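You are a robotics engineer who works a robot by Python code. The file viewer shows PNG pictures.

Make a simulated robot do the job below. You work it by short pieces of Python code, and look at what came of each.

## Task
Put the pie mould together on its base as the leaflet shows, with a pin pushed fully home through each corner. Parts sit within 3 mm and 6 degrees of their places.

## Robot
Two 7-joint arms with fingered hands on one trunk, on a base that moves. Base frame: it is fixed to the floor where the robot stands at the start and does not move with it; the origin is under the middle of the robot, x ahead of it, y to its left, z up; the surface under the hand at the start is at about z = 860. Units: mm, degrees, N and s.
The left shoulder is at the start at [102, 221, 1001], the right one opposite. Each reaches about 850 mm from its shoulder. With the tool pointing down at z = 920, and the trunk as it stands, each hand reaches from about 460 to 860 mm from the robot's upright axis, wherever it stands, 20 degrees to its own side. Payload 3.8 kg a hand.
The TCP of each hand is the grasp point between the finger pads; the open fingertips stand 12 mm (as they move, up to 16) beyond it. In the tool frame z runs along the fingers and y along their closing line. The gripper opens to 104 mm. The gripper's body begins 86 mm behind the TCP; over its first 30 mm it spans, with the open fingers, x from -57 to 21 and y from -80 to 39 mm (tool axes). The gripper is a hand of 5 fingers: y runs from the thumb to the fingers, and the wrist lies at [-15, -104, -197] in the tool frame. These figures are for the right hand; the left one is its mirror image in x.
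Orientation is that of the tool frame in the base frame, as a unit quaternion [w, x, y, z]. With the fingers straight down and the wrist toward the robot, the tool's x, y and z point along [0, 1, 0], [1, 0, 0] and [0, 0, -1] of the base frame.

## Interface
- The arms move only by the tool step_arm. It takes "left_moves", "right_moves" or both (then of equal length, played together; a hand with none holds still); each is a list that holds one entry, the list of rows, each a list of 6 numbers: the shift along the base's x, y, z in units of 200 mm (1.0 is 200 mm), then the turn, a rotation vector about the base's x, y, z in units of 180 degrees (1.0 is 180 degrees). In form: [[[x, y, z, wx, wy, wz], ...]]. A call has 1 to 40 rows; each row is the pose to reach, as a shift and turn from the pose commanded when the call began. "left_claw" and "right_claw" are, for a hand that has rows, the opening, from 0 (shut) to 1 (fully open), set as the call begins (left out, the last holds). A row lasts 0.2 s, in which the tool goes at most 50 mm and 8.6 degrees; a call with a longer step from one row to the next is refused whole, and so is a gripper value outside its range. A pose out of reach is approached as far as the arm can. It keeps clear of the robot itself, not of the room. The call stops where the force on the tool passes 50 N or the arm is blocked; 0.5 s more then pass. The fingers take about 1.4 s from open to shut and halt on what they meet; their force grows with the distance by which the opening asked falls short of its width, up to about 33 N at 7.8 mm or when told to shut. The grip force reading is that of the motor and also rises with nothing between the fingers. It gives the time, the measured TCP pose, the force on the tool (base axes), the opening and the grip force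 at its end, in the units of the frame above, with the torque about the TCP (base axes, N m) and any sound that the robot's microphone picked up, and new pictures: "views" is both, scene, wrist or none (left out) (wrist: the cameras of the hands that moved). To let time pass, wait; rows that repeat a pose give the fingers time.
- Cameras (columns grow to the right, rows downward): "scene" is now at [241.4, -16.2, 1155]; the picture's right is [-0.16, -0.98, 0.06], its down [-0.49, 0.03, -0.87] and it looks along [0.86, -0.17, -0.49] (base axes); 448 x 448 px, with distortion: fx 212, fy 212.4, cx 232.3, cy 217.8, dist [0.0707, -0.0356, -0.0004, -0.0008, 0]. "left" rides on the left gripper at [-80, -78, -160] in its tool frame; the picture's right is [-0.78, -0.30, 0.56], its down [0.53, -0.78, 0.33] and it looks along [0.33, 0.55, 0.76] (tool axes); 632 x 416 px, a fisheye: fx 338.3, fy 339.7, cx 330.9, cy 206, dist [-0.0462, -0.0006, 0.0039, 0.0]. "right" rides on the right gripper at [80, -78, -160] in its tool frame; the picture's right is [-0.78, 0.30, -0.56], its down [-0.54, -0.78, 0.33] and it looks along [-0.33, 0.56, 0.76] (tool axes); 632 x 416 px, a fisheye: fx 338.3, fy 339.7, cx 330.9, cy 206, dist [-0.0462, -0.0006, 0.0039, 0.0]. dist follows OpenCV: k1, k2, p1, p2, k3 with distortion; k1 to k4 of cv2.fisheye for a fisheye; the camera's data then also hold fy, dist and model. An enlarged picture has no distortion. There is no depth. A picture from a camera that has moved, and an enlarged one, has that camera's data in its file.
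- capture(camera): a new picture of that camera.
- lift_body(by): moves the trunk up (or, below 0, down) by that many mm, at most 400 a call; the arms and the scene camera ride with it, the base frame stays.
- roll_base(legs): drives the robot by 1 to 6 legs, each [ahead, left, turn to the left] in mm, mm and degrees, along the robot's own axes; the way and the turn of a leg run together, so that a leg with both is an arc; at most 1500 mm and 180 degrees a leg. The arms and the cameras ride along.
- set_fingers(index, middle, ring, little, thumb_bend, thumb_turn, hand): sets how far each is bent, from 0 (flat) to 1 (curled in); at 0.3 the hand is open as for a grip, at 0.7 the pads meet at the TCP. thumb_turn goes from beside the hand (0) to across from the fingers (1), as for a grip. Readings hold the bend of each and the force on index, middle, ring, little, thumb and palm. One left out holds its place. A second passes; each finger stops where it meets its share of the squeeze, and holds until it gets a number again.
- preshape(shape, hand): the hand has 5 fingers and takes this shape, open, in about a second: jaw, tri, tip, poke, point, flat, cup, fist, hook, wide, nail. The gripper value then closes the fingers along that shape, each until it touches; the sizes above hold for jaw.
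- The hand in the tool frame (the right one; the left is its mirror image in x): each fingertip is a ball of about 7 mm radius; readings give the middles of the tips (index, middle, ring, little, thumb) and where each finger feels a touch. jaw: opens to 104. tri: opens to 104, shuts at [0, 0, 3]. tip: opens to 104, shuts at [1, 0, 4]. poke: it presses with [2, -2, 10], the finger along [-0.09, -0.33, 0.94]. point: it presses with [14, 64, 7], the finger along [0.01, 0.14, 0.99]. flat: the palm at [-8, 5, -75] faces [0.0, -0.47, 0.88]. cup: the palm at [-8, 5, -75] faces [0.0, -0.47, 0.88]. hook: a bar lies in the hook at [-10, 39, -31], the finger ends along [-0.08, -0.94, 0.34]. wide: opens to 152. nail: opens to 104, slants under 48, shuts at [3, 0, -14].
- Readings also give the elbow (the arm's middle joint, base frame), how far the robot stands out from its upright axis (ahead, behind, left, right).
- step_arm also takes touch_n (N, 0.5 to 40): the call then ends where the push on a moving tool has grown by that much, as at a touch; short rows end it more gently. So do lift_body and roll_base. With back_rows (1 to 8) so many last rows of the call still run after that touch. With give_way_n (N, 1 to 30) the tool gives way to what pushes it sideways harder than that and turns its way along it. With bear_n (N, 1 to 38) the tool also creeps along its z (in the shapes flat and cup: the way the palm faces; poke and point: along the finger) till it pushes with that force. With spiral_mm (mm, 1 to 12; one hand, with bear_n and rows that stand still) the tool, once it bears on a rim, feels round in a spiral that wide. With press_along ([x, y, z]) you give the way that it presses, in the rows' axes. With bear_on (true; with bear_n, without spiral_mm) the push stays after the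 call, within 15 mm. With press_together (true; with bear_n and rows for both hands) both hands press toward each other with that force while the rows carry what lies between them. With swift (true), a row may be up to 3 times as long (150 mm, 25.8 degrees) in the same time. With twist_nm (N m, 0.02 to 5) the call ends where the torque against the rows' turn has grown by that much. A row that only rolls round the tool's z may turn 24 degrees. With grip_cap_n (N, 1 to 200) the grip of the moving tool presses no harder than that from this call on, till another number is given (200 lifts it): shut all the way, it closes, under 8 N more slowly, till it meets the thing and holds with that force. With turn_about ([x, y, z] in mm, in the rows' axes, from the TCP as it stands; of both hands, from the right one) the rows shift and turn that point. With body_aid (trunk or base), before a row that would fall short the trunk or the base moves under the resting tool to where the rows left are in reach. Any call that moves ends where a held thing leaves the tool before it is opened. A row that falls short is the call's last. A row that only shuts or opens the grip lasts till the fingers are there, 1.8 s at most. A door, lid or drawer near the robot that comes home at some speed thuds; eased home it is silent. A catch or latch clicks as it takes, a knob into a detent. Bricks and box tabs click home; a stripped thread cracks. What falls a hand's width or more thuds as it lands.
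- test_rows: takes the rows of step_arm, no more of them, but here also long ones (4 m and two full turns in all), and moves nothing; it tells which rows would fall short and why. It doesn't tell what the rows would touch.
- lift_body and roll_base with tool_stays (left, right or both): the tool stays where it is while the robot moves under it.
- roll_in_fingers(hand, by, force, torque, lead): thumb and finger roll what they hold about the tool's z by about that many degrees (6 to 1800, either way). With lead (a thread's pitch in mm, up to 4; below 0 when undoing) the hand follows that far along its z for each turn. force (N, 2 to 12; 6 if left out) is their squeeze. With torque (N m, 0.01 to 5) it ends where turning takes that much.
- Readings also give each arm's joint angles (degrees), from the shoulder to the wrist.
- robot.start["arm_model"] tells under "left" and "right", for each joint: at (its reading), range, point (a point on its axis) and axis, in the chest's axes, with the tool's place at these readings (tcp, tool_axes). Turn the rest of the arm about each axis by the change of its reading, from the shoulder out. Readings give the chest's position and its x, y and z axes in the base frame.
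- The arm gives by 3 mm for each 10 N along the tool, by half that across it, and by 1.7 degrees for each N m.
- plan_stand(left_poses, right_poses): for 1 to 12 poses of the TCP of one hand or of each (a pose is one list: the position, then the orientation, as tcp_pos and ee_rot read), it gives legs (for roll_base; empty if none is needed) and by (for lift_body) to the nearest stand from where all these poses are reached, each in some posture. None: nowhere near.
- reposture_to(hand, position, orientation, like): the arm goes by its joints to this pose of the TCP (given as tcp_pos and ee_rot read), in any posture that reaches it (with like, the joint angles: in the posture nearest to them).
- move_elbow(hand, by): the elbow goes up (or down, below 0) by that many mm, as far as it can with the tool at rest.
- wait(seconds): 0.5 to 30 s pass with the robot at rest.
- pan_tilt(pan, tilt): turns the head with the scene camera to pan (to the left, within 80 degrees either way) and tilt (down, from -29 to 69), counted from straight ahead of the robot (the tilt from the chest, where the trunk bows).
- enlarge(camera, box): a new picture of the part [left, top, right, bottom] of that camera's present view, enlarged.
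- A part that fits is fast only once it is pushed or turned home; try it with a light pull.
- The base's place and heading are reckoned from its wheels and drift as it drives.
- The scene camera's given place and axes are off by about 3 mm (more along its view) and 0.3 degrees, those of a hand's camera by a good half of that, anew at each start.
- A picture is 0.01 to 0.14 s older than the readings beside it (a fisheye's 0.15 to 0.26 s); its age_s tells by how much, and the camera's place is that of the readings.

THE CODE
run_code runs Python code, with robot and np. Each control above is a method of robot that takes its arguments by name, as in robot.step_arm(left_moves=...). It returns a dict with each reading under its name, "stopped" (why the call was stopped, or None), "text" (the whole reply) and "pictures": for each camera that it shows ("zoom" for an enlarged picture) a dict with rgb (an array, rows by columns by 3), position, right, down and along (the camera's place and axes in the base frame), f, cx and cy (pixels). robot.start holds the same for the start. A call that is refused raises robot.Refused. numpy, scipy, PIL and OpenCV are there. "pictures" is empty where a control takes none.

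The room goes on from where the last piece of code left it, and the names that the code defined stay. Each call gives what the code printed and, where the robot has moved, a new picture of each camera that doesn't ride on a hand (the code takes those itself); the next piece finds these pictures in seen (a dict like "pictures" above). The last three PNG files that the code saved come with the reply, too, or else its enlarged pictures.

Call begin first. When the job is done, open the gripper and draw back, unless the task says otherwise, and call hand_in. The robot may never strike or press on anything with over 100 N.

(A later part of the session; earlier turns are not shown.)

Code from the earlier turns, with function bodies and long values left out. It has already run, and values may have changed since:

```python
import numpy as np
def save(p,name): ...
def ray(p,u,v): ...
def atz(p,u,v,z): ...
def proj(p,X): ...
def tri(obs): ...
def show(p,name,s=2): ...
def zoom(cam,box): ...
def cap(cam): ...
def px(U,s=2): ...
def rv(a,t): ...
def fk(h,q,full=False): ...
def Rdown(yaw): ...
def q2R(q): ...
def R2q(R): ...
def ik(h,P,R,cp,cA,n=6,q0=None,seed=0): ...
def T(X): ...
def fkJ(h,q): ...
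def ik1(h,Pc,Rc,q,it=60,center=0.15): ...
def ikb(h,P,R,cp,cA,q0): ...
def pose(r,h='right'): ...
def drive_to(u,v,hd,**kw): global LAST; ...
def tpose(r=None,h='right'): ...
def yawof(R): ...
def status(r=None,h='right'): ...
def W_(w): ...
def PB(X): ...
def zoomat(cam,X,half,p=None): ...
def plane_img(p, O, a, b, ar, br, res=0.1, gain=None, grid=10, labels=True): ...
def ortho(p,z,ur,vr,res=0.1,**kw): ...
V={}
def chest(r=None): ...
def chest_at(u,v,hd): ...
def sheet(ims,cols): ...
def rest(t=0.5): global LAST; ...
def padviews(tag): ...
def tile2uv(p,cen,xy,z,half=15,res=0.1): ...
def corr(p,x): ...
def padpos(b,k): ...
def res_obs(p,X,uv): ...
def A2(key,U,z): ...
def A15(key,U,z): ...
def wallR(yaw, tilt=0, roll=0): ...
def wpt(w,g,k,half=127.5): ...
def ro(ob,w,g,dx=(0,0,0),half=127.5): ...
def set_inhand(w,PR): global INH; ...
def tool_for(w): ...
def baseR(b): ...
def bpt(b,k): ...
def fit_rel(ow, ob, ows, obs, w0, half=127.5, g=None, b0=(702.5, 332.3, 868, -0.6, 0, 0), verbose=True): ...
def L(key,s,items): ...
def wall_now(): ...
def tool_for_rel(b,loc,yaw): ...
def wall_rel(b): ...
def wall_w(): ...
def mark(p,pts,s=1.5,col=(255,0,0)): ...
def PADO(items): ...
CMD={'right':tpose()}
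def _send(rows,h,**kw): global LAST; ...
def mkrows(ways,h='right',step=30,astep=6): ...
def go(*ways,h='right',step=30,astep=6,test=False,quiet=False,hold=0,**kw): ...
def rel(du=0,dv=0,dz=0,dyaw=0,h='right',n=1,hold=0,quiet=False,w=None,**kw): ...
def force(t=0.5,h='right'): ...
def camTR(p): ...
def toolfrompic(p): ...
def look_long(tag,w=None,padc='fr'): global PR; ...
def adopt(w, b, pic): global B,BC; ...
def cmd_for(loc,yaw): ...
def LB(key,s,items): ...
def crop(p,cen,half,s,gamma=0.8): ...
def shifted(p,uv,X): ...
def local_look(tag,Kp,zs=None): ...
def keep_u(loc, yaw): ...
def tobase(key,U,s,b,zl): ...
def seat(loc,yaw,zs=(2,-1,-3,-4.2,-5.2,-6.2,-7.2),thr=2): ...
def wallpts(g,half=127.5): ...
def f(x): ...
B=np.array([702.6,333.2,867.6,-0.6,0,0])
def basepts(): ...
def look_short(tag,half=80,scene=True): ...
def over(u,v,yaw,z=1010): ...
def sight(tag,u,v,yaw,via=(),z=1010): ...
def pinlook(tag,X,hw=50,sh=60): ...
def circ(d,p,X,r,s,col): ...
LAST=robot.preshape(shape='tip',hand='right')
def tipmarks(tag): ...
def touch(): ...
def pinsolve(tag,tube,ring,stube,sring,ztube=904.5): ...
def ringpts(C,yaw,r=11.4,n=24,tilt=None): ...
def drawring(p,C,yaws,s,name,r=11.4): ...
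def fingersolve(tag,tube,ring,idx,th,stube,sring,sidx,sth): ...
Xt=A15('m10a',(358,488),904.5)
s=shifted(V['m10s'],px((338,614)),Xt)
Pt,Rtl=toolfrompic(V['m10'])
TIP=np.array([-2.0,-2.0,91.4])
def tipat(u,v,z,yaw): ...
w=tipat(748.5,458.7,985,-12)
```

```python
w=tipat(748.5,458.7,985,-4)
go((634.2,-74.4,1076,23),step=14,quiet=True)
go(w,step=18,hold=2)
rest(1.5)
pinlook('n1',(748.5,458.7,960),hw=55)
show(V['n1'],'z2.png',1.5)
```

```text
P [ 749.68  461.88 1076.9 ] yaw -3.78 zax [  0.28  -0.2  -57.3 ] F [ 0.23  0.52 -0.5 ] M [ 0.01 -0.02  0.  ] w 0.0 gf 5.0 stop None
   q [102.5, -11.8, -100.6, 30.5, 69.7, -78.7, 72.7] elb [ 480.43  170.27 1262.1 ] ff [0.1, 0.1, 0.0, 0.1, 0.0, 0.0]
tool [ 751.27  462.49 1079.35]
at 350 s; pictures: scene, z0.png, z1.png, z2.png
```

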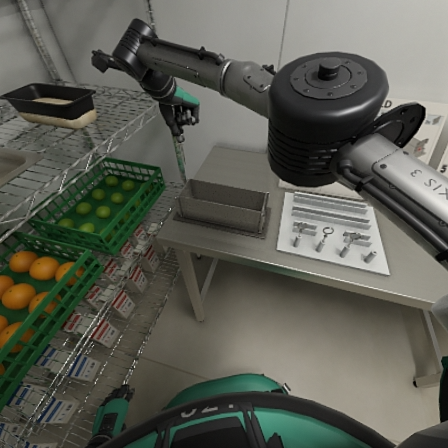

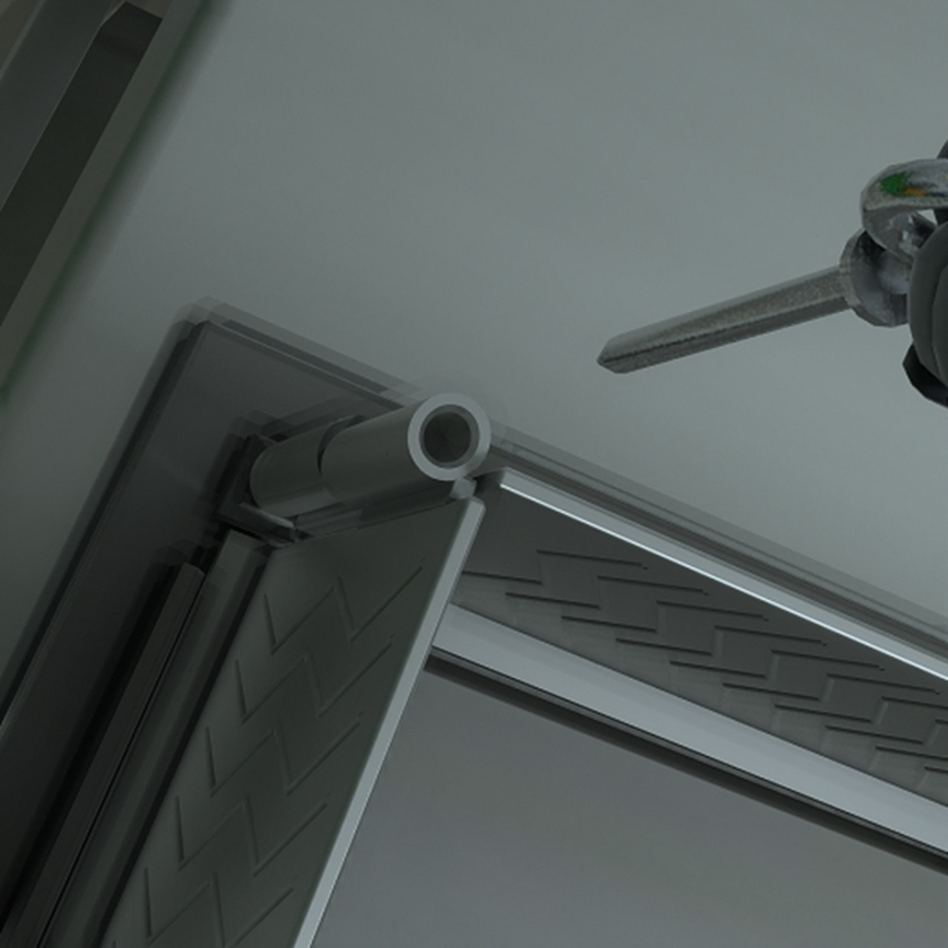

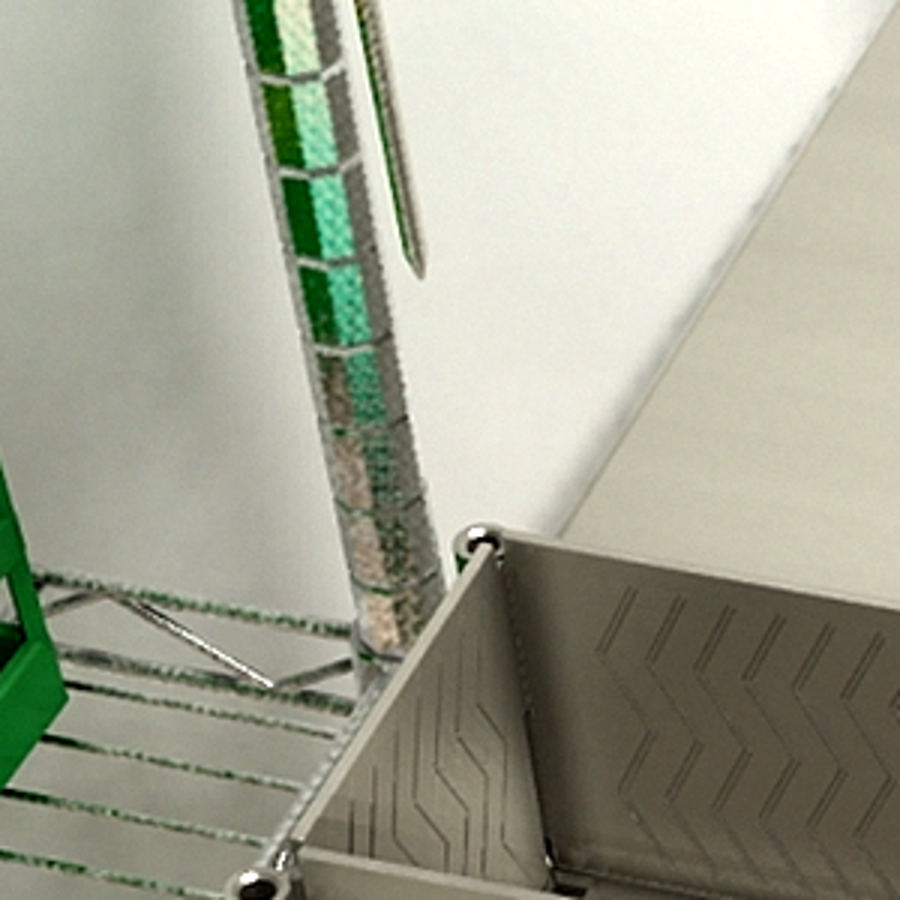

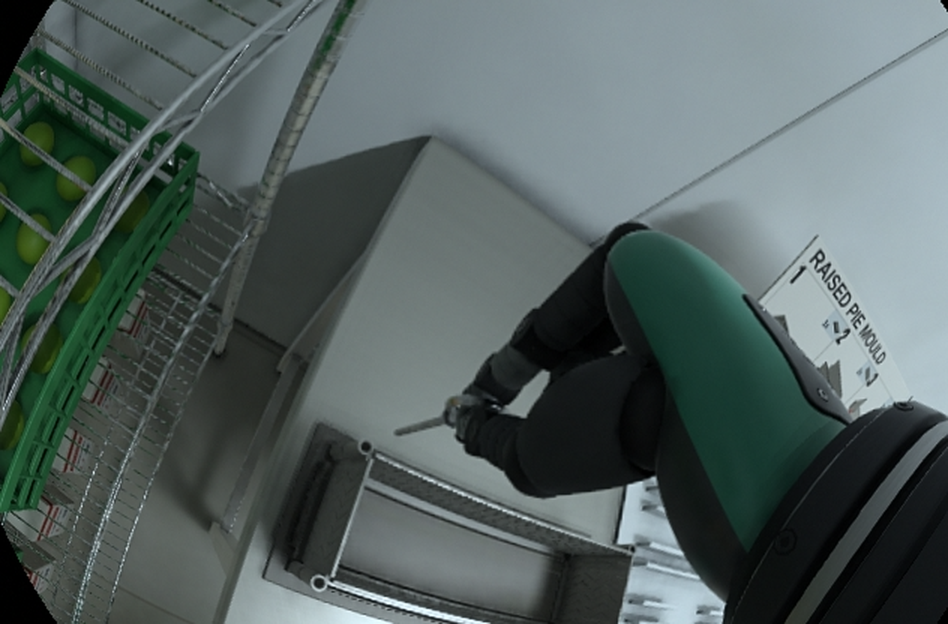

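```python
def tipsolve(tag,hole,tip,shole=None,stip=None,zh=936.6):
    H=A15(tag+'a',hole,zh);Pt,Rtl=toolfrompic(V[tag]);zt=(Pt+Rtl@TIP)[2]
    X1=A15(tag+'a',tip,zt);print('hole',H,'| tip(mono) rel',X1-H,'tool',Rtl.T@(X1-Pt),'| model rel',Pt+Rtl@TIP-H)
    if shole is not None:
        s=shifted(V[tag+'sc'],shole,H);X,e=tri([(V[tag+'a'],*px(tip,1.5)),(s,*stip)]);print('tip(stereo) rel',T(X)-H,e,'tool',Rtl.T@(T(X)-Pt))
tipsolve('n1',(448,436),(599,361),(481,541),(421,278))
```

```text
hole [749.45 459.36 936.6 ] | tip(mono) rel [ 0.96  2.63 51.34] tool [-0.45 -1.35 91.4 ] | model rel [ 0.21  1.12 51.34]
tip(stereo) rel [ 0.65  2.99 52.41] [0.0, 0.0] tool [-0.11 -1.68 90.33]
at 350 s; pictures: none, as the robot has not moved
```

```python
rel(-0.8,-2.8,-45,n=6,hold=1)
rest(1.0)
pinlook('n2',(749,459,940),hw=35)
```

```text
P [ 749.37  458.76 1031.5 ] yaw -3.78 zax [  0.28  -0.2  -57.3 ] F [-0.2   0.25 -1.3 ] M [0.01 0.06 0.02] w 0.0 gf 5.0 stop None
   q [96.0, -9.7, -96.6, 34.1, 61.0, -77.3, 76.1] elb [ 492.94  159.82 1237.  ] ff [0.1, 0.0, 0.1, 0.0, 0.0, 0.0]
tool [ 749.48  458.71 1032.21]
at 352 s; pictures: scene, z0.png, z1.png
```

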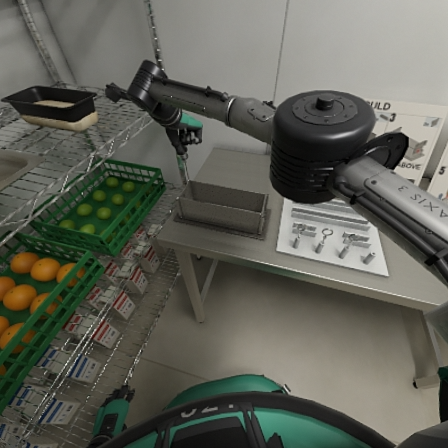

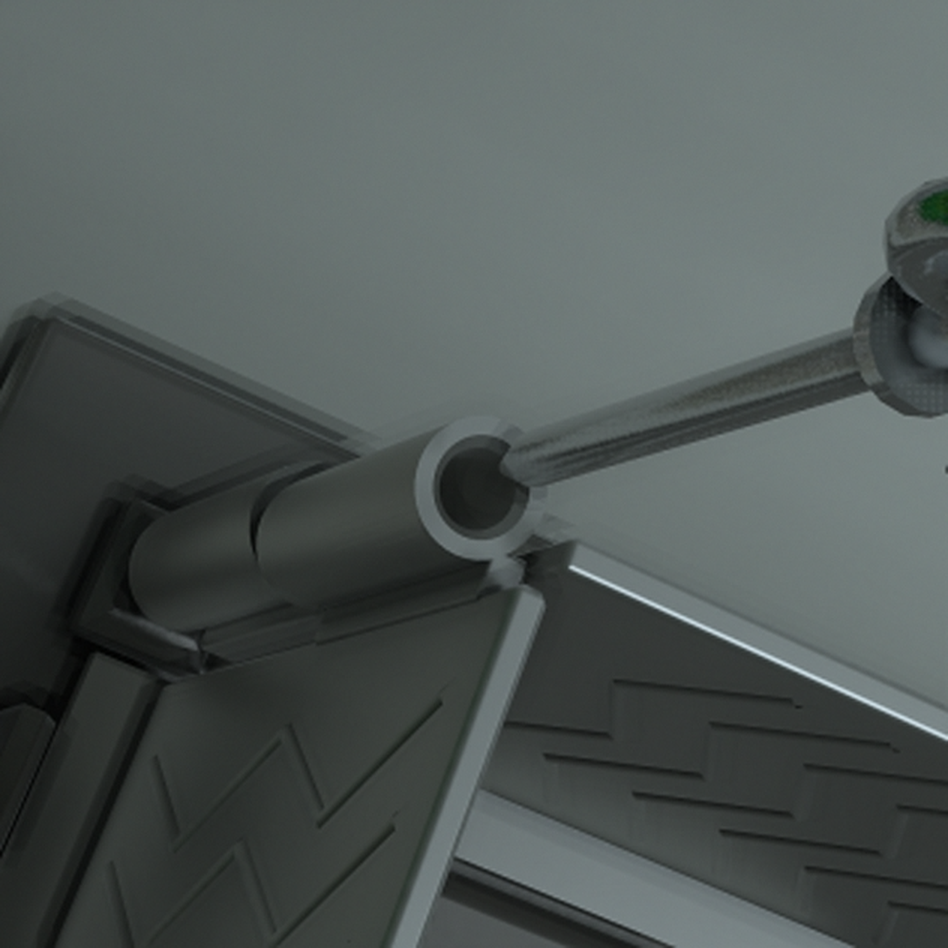

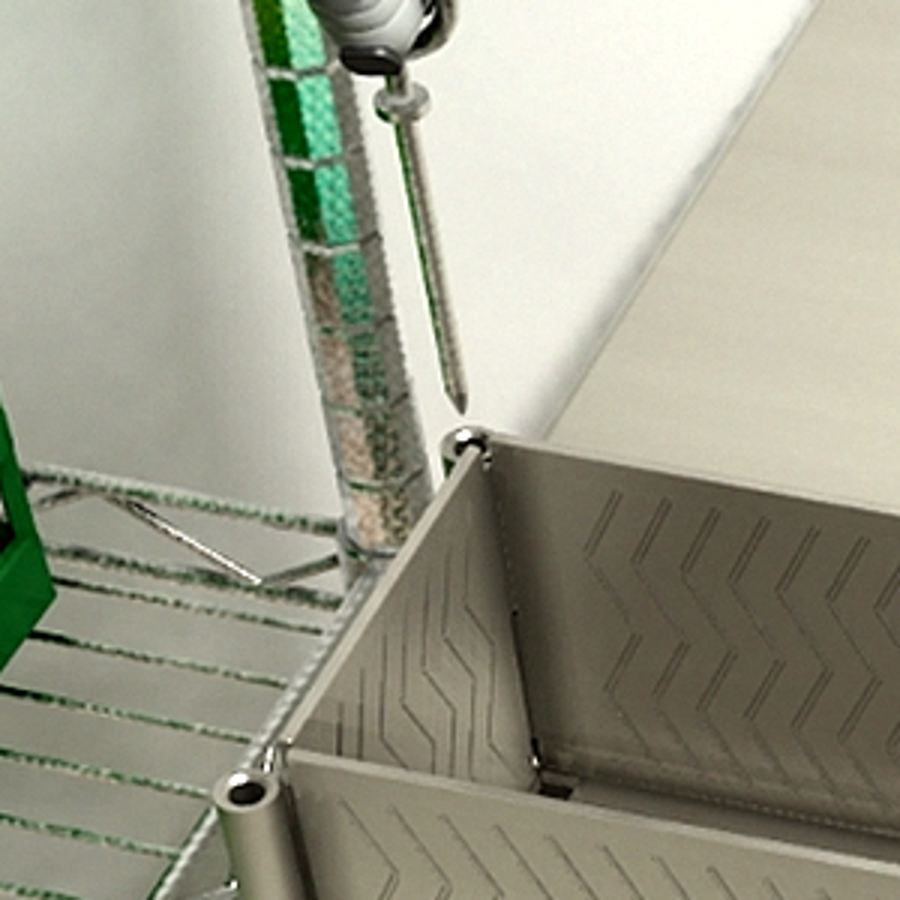

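```python
tipsolve('n2',(481,487),(499,467),(467,444),(463,414))
```

```text
hole [747.56 457.78 936.6 ] | tip(mono) rel [0.68 0.67 4.21] tool [-0.11 -1.68 91.4 ] | model rel [ 0.23 -1.2   4.21]
tip(stereo) rel [0.74 0.67 5.39] [0.52, 0.52] tool [-0.1  -1.61 90.21]
at 352 s; pictures: none, as the robot has not moved
```

```python
rel(-0.3,-0.3,-25,n=8,hold=1,touch_n=3)
force()
pinlook('n3',(749,459,945),hw=45)
```

```text
P [ 749.33  458.   1005.7 ] yaw -3.78 zax [  0.28  -0.2  -57.3 ] F [0.58 0.43 0.5 ] M [-0.02 -0.02  0.02] w 0.0 gf 4.9 stop None
   q [93.5, -9.6, -97.2, 34.3, 59.5, -75.6, 77.6] elb [ 490.58  160.96 1223.5 ] ff [0.0, 0.0, 0.0, 0.1, 0.0, 0.0]
   mean F [-0.03  0.17 -0.07] M [-0.01 -0.01  0.  ] z 1005.8 []
tool [ 749.78  457.66 1006.84]
at 355 s; pictures: scene, z0.png, z1.png
```

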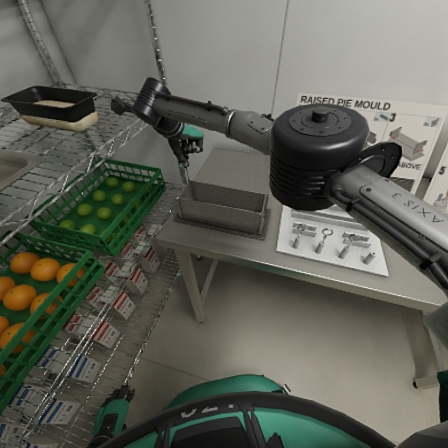

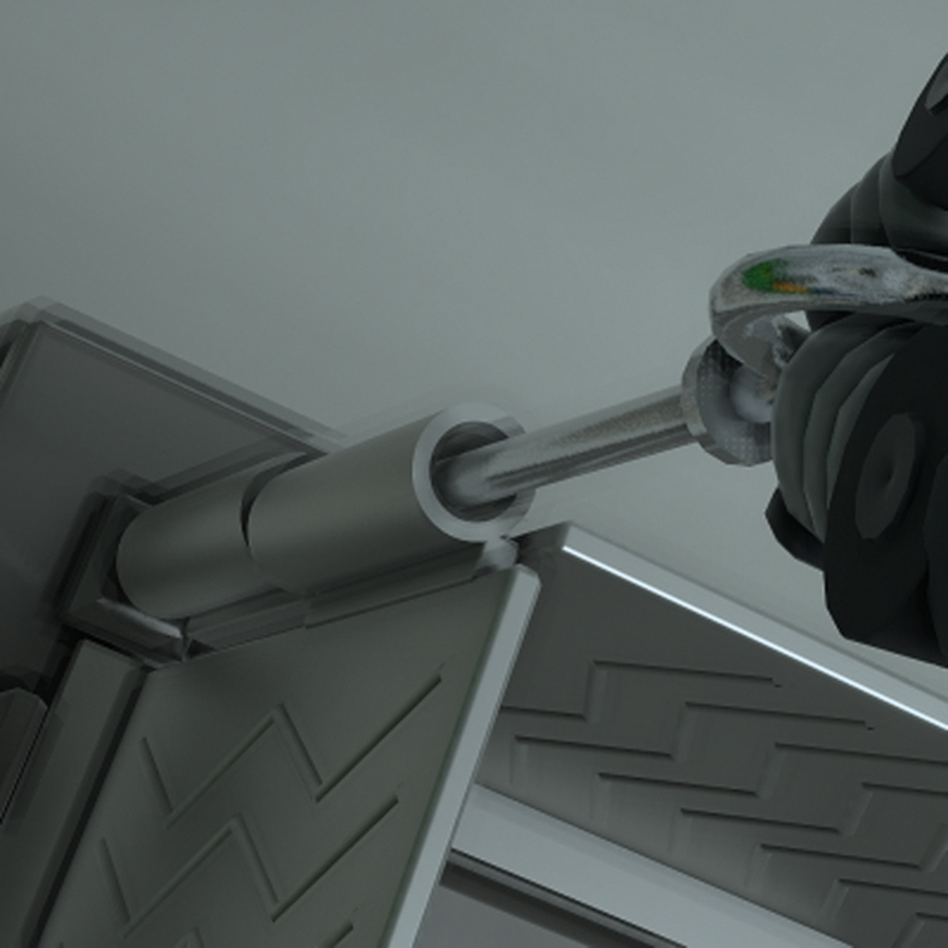

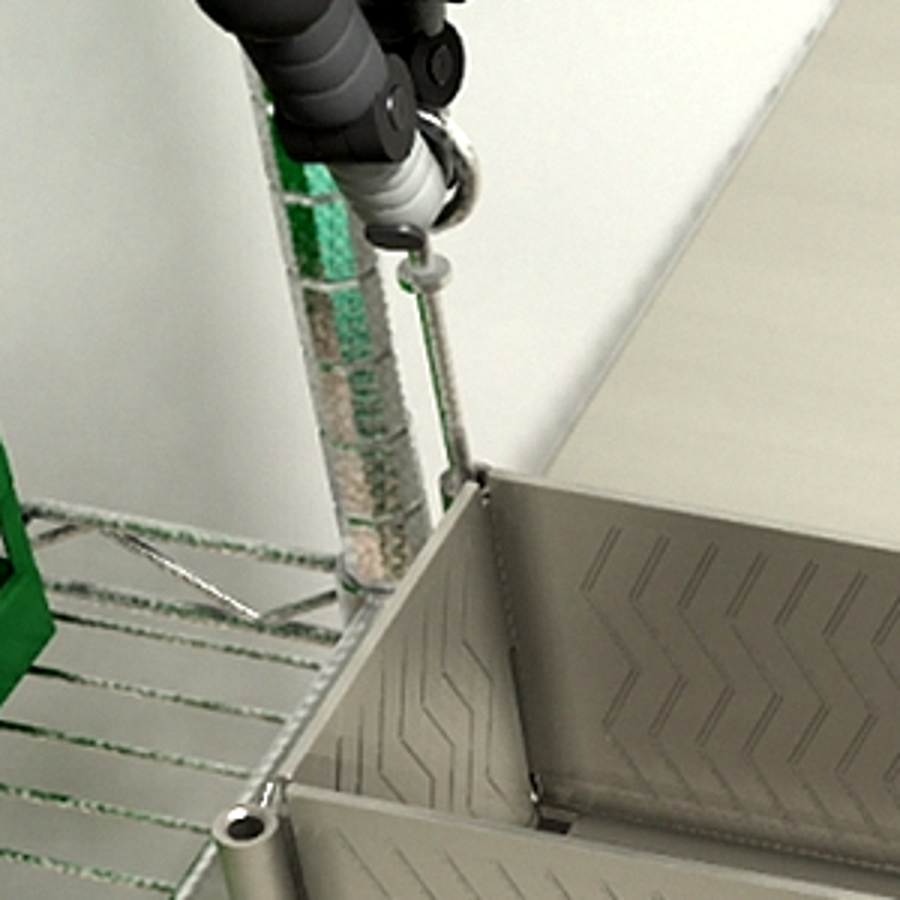

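```python
rel(0,0,-34,n=10,hold=1,touch_n=3)
force()
pinlook('n4',(749,459,940),hw=45)
```

```text
P [750.26 456.96 971.6 ] yaw -3.78 zax [  0.28  -0.2  -57.3 ] F [ 0.46 -0.36  0.8 ] M [0.04 0.01 0.03] w 0.0 gf 5.1 stop None
   q [90.0, -10.3, -97.9, 32.5, 57.5, -72.9, 78.5] elb [ 488.44  162.39 1207.6 ] ff [0.0, 0.0, 0.0, 0.1, 0.0, 0.0]
   mean F [-0.3  -0.17 -0.42] M [-0.02  0.02 -0.02] z 971.9 []
tool [750.79 458.12 971.99]
at 357 s; pictures: scene, z0.png, z1.png
```

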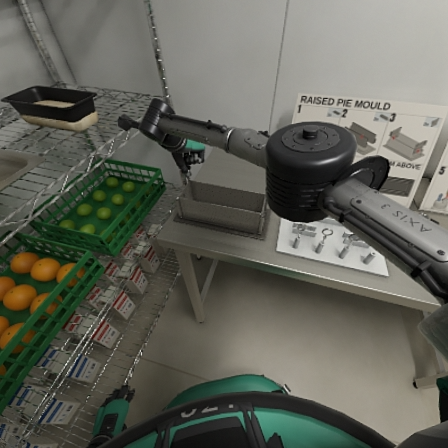

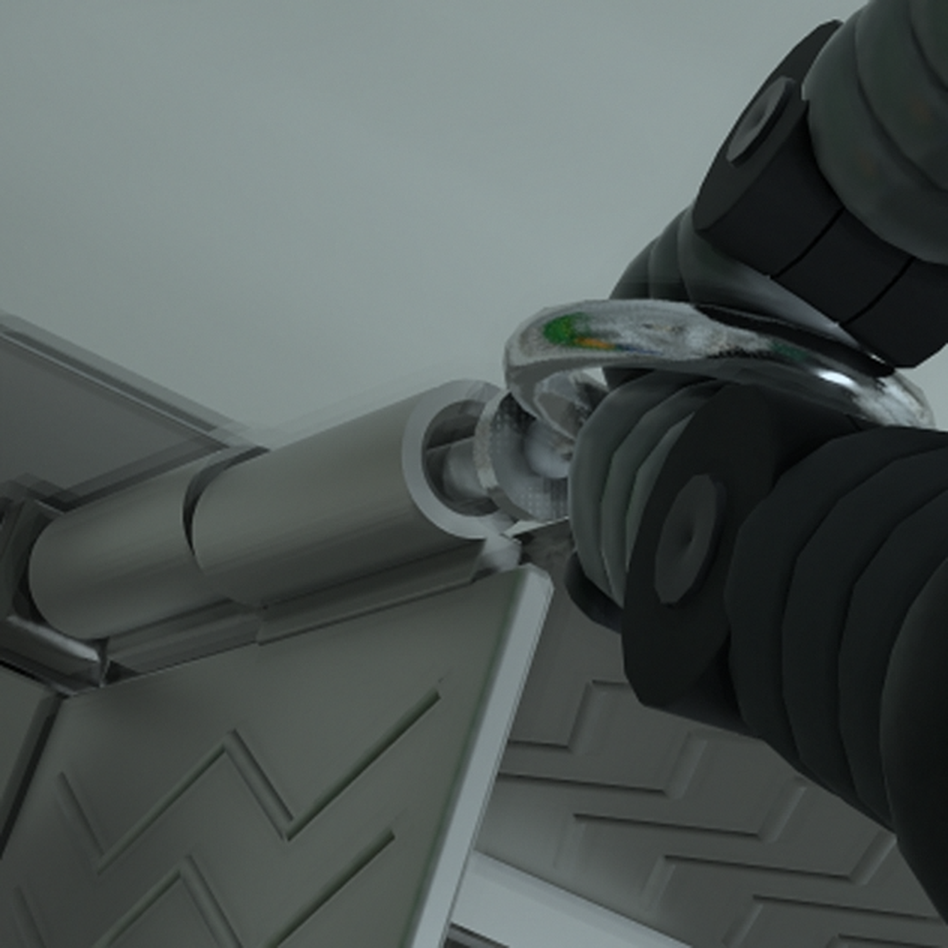

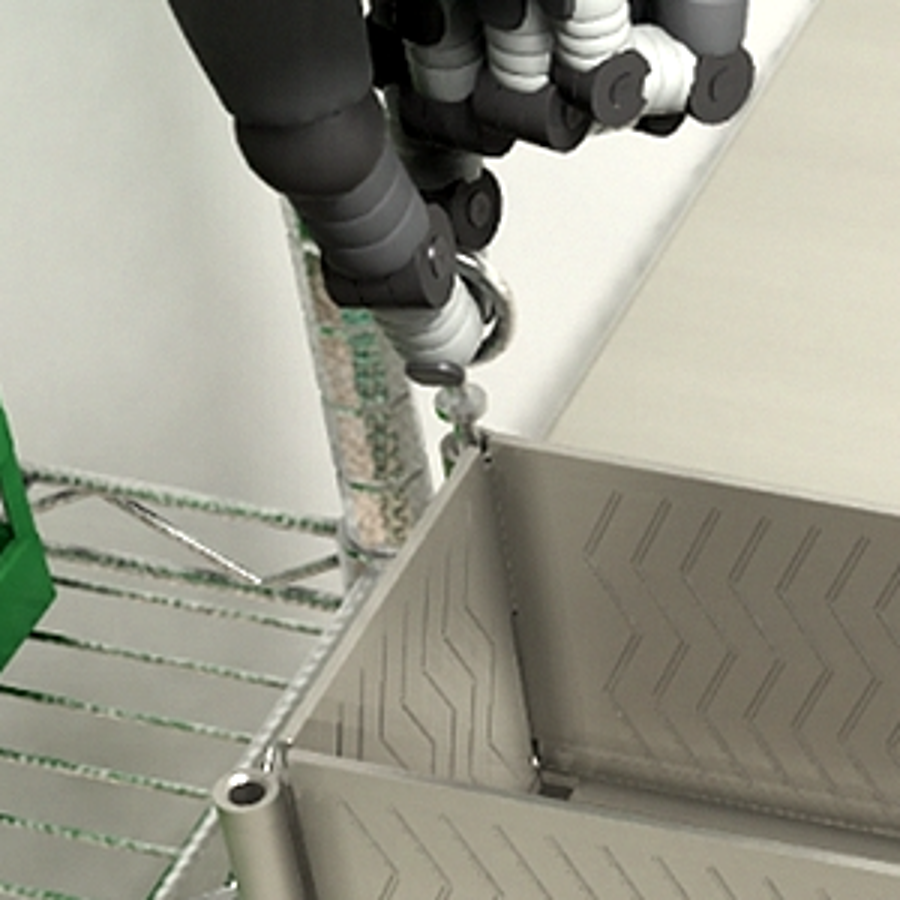

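```python
for i in range(4):
    rel(0,0,-2.5,n=2,hold=1,touch_n=4,quiet=True)
    F=force();print(LAST['right_finger_forces'] if 'right_finger_forces' in LAST else '',touch())
    if F[2]>2.5 or LAST['stopped']: break
print(CMD['right'][0])
pinlook('n5',(749,459,940),hw=45)
```

```text
mean F [ 0.17 -0.13 -0.48] M [ 0.   -0.01 -0.02] z 969.9 []
 []
   mean F [ 0.03  0.04 -0.07] M [ 0.01 -0.02  0.04] z 967.8 []
 []
   mean F [ 0.22 -0.38  0.04] M [ 0.01  0.05 -0.02] z 963.9 []
 []
   mean F [0.19 0.23 0.45] M [0.04 0.05 0.04] z 962.1 []
 []
[749.53 457.46 962.4 ]
tool [748.47 457.47 962.34]
at 363 s; pictures: scene, z0.png, z1.png
```

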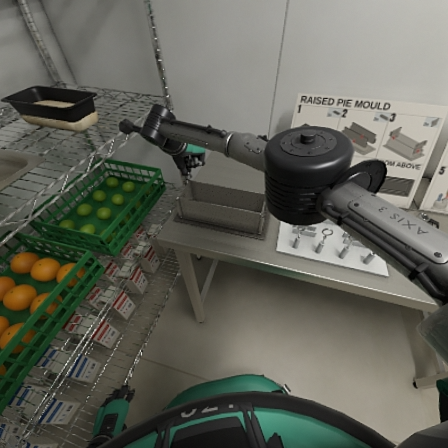

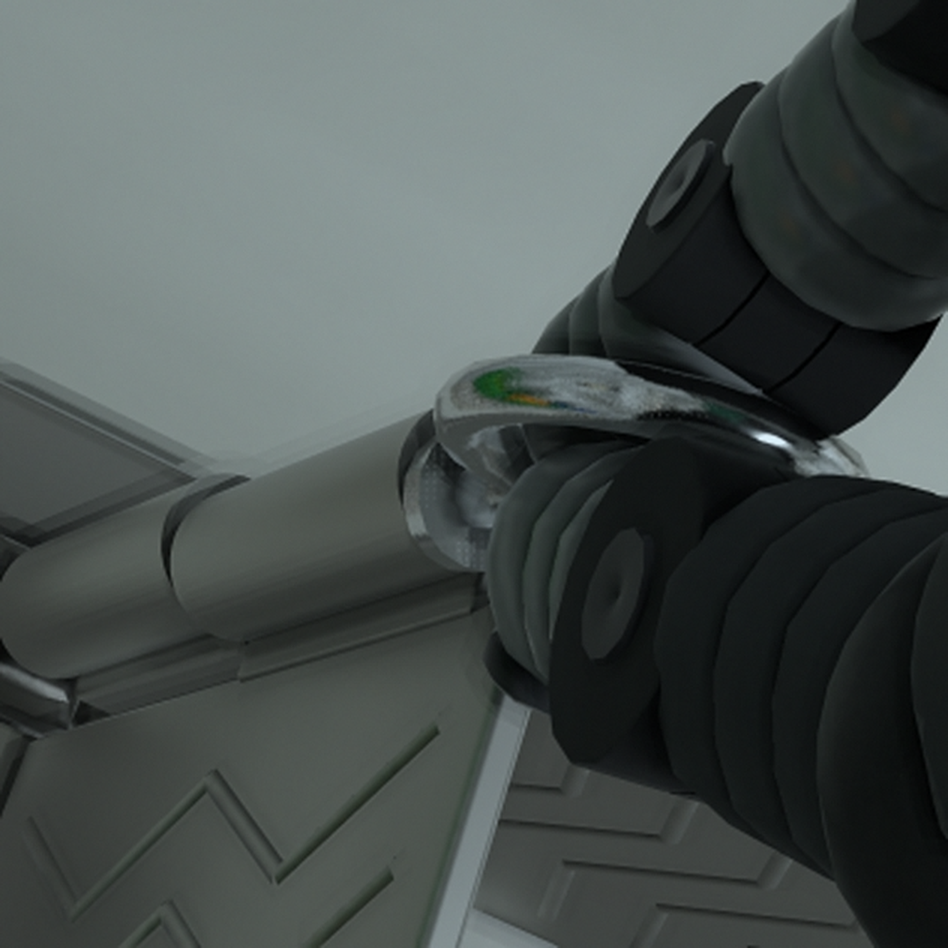

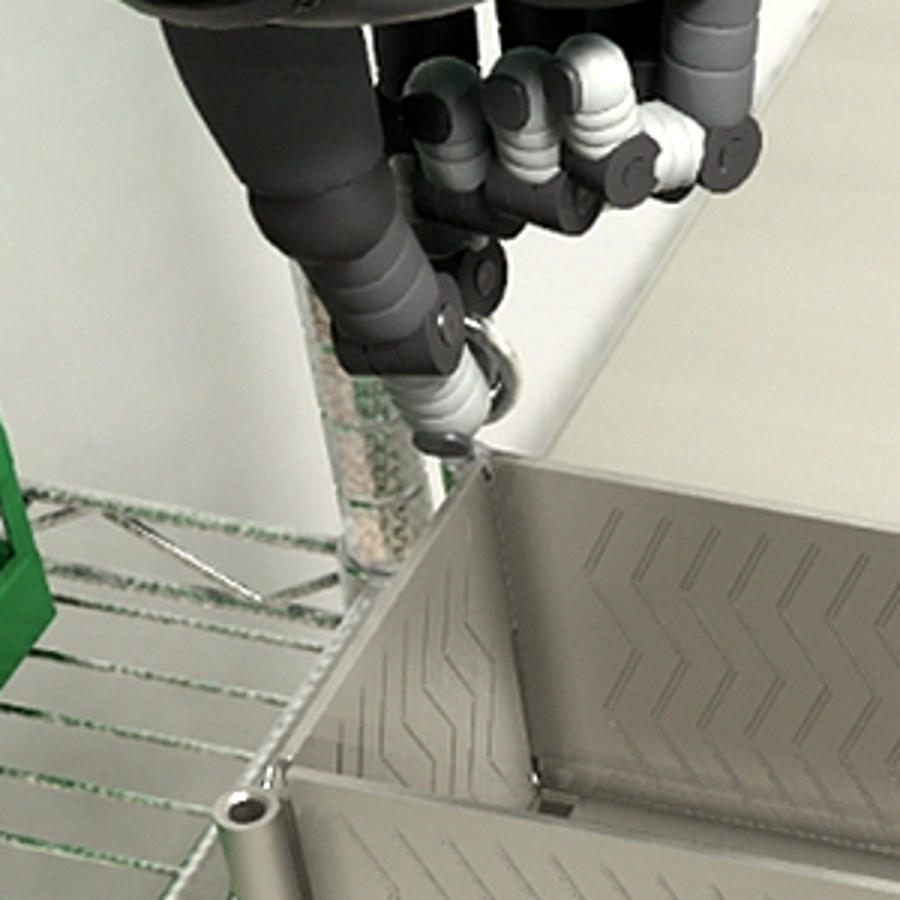

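```python
for i in range(4):
    rel(0,0,-1.2,n=2,hold=1,quiet=True)
    F=force();status();print(touch())
    if F[2]>3.5 or LAST['stopped']: break
print(CMD['right'][0])
pinlook('n6',(749,459,940),hw=45)
```

```text
mean F [ 1.34 -0.09  2.16] M [-0.    0.04  0.  ] z 961.8 []
P [748.24 458.34 961.8 ] yaw -3.78 zax [  0.28  -0.2  -57.3 ] F [1.04 0.93 3.1 ] M [-0.    0.04  0.  ] w 0.0 gf 5.3 stop None
   q [88.9, -10.7, -98.1, 31.9, 56.8, -72.1, 78.9] elb [ 484.54  164.77 1203.3 ] ff [0.0, 0.0, 0.0, 0.0, 0.0, 0.1]
[]
   mean F [0.49 0.09 3.02] M [0.03 0.   0.  ] z 960.4 []
P [749.63 457.79 960.4 ] yaw -3.78 zax [  0.41  -0.02 -57.3 ] F [0.5  0.08 2.3 ] M [0.03 0.   0.  ] w 0.0 gf 4.9 stop None
   q [88.8, -11.0, -98.0, 31.4, 56.8, -71.9, 78.7] elb [ 485.39  162.52 1202.5 ] ff [0.2, 0.0, 0.1, 0.0, 0.0, 0.1]
[]
   mean F [0.24 0.18 3.95] M [0.01 0.   0.03] z 960.2 []
P [749.78 457.96 960.2 ] yaw -3.78 zax [  0.41  -0.02 -57.3 ] F [-0.14  0.37  4.4 ] M [0.01 0.   0.03] w 0.0 gf 4.3 stop None
   q [88.8, -11.1, -98.0, 31.1, 56.7, -71.8, 78.7] elb [ 485.39  162.52 1202.5 ] ff [0.2, 0.0, 0.0, 0.1, 0.1, 0.0]
[]
[749.53 457.46 958.8 ]
tool [748.24 458.65 960.92]
at 368 s; pictures: scene, z0.png, z1.png
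```

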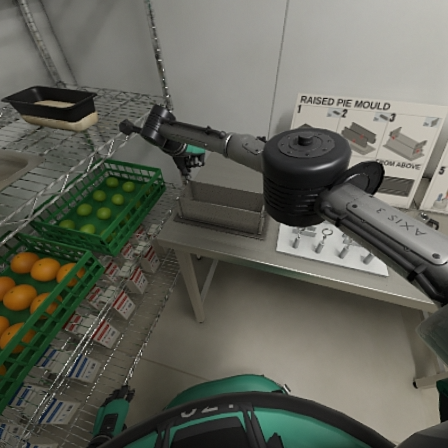

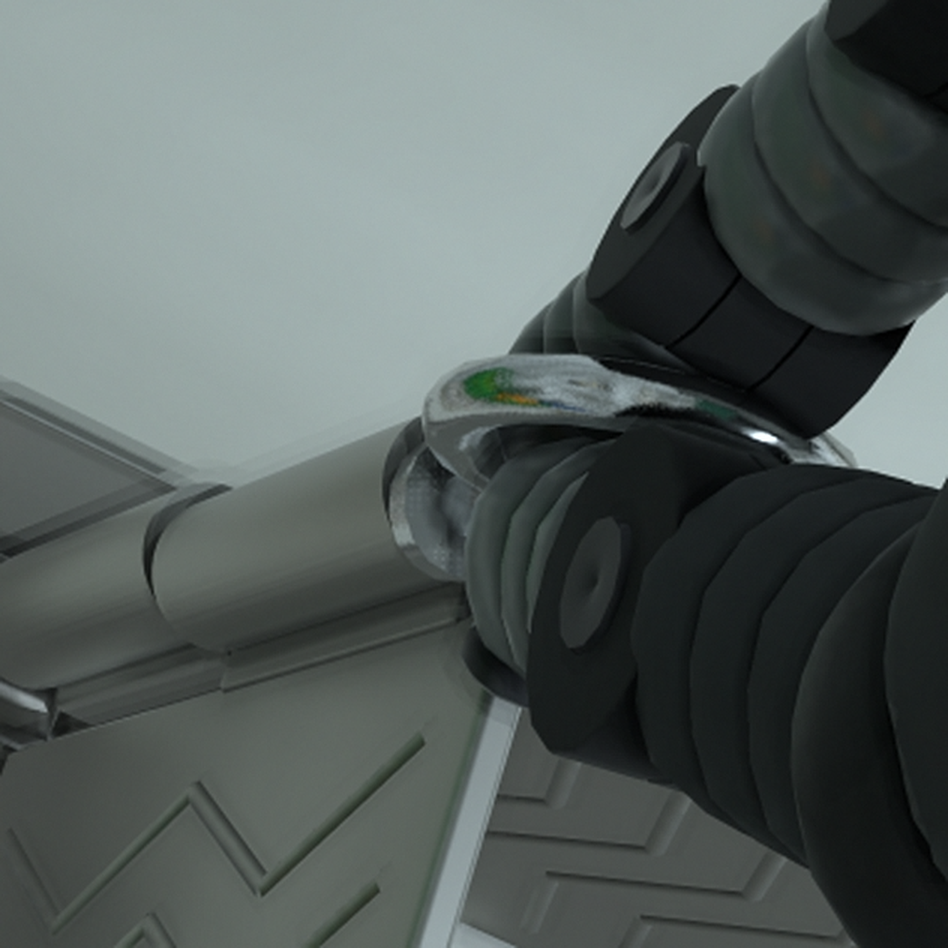

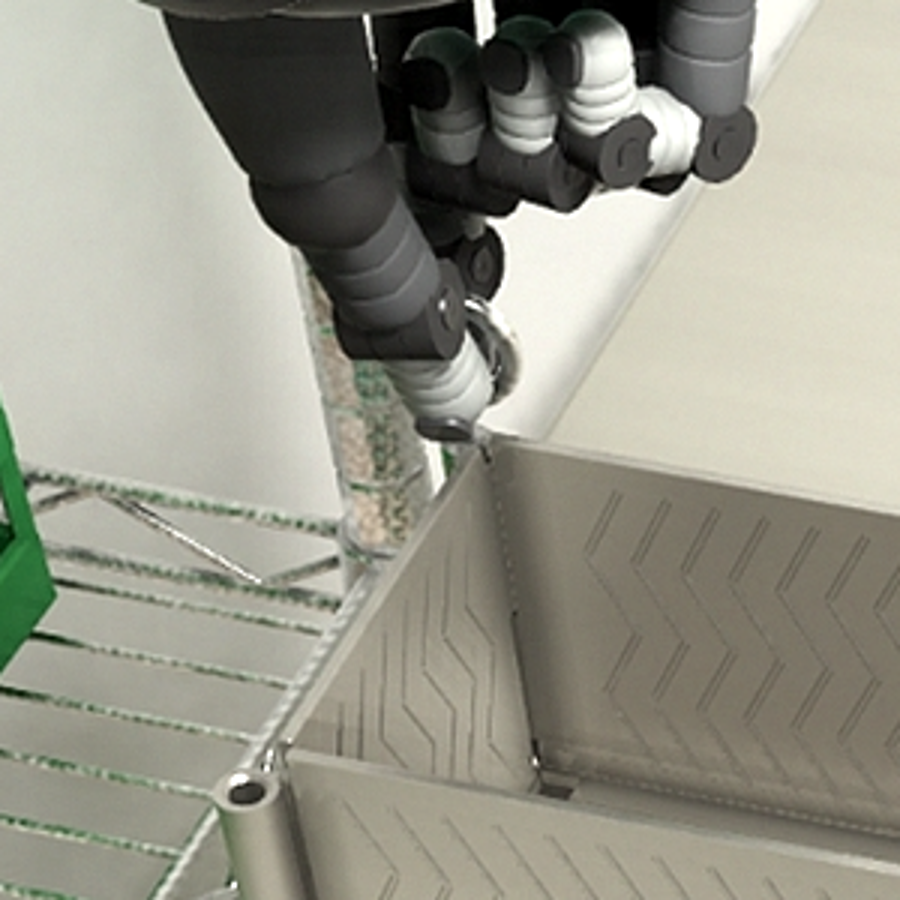

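```python
rel(0,0,5.5,n=2,hold=1,quiet=True)
rel(0,0,0,n=1,hold=4,right_claw=0.22)
rel(0,0,50,n=5,hold=1)
rest()
pinlook('n7',(749,459,945),hw=45)
```

```text
P [749.55 457.98 963.5 ] yaw -3.78 zax [  0.28  -0.2  -57.3 ] F [ 0.6   0.12 -0.6 ] M [ 0.   -0.01  0.01] w 25.0 gf 0.0 stop None
   q [89.1, -10.7, -97.8, 31.9, 56.7, -72.4, 78.8] elb [ 487.32  162.5  1203.7 ] ff [0.0, 0.0, 0.1, 0.0, 0.1, 0.0]
P [ 749.43  458.04 1014.5 ] yaw -3.78 zax [  0.44  -0.18 -57.3 ] F [ 0.65 -1.15  0.7 ] M [-0.01  0.01  0.  ] w 25.0 gf 0.0 stop None
   q [93.5, -9.0, -94.7, 35.1, 57.5, -76.9, 77.0] elb [ 490.93  155.53 1225.9 ] ff [0.1, 0.0, 0.0, 0.1, 0.1, 0.1]
tool [ 749.6   458.24 1013.94]
at 372 s; pictures: scene, z0.png, z1.png
```

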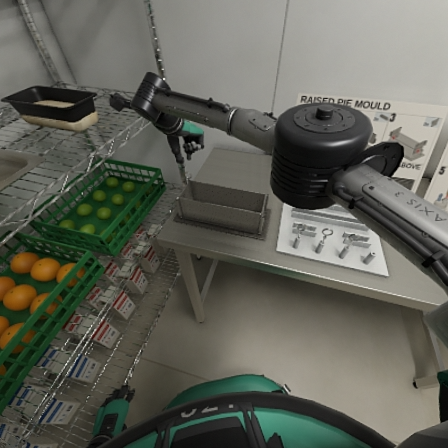

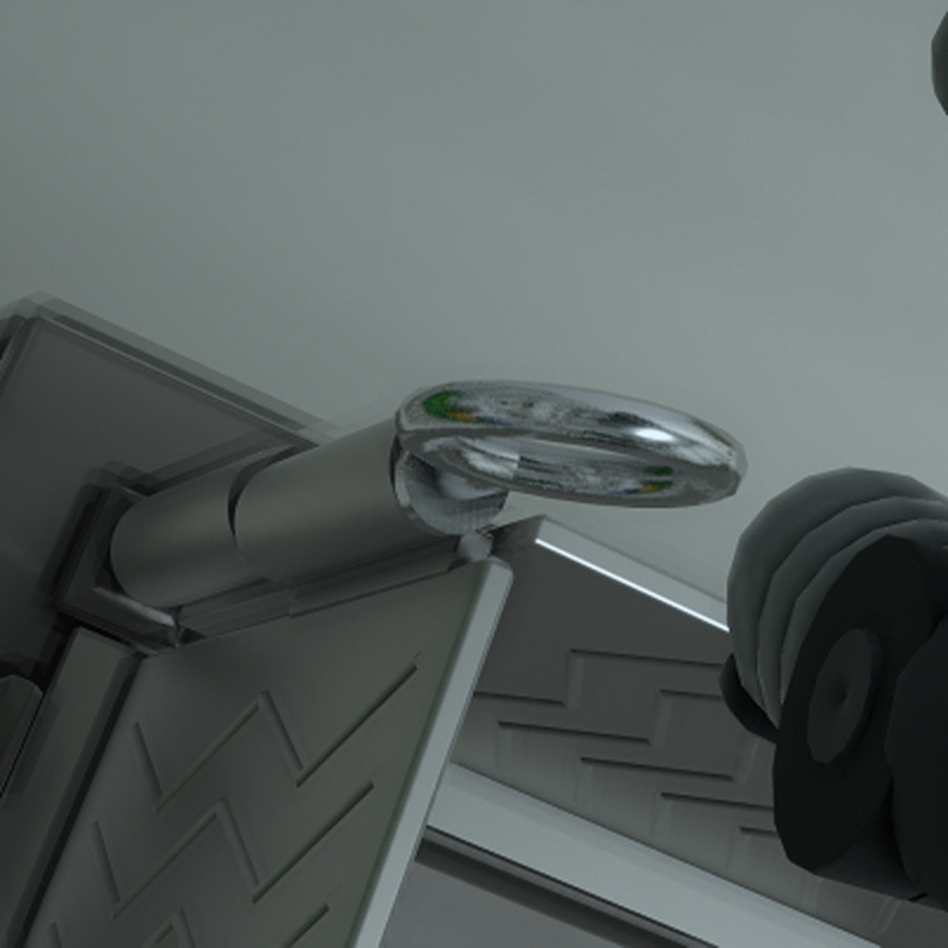

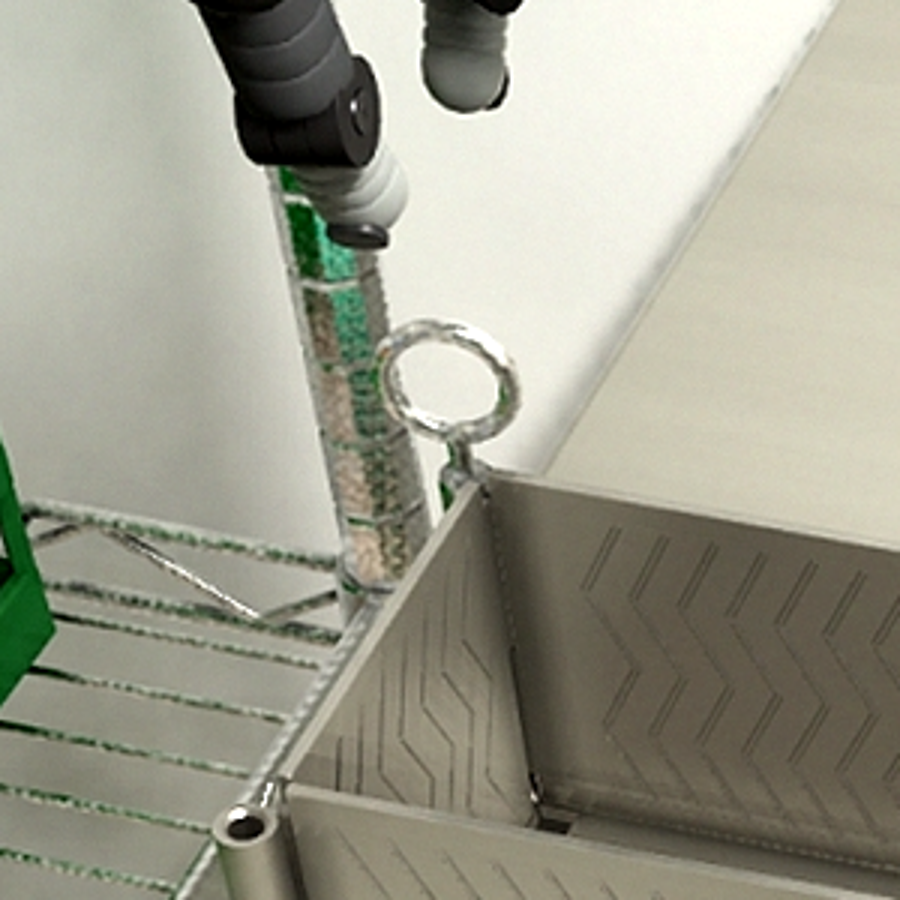

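```python
C=A15('n7a',(570,444),958.3);print(C,A15('n7a',(455,475),938.3))
drawring(V['n7a'],C,[100,108,92],1.5,'z2.png')
w=(633.5,-13.5,1000,0)
if go((749,458,1040,0),(633.5,-13.5,1040,0),w,test=True):
    go((749,458,1040,0),(633.5,-13.5,1040,0),w,quiet=True,step=28);rest()
    pinlook('p1',(633,-14,940),hw=50)
```

```text
[746.31 458.94 958.3 ] [746.8  459.36 938.3 ]
every row is in reach
tool [ 632.11  -13.77 1000.19]
at 378 s; pictures: scene, z2.png, z0.png, z1.png
```

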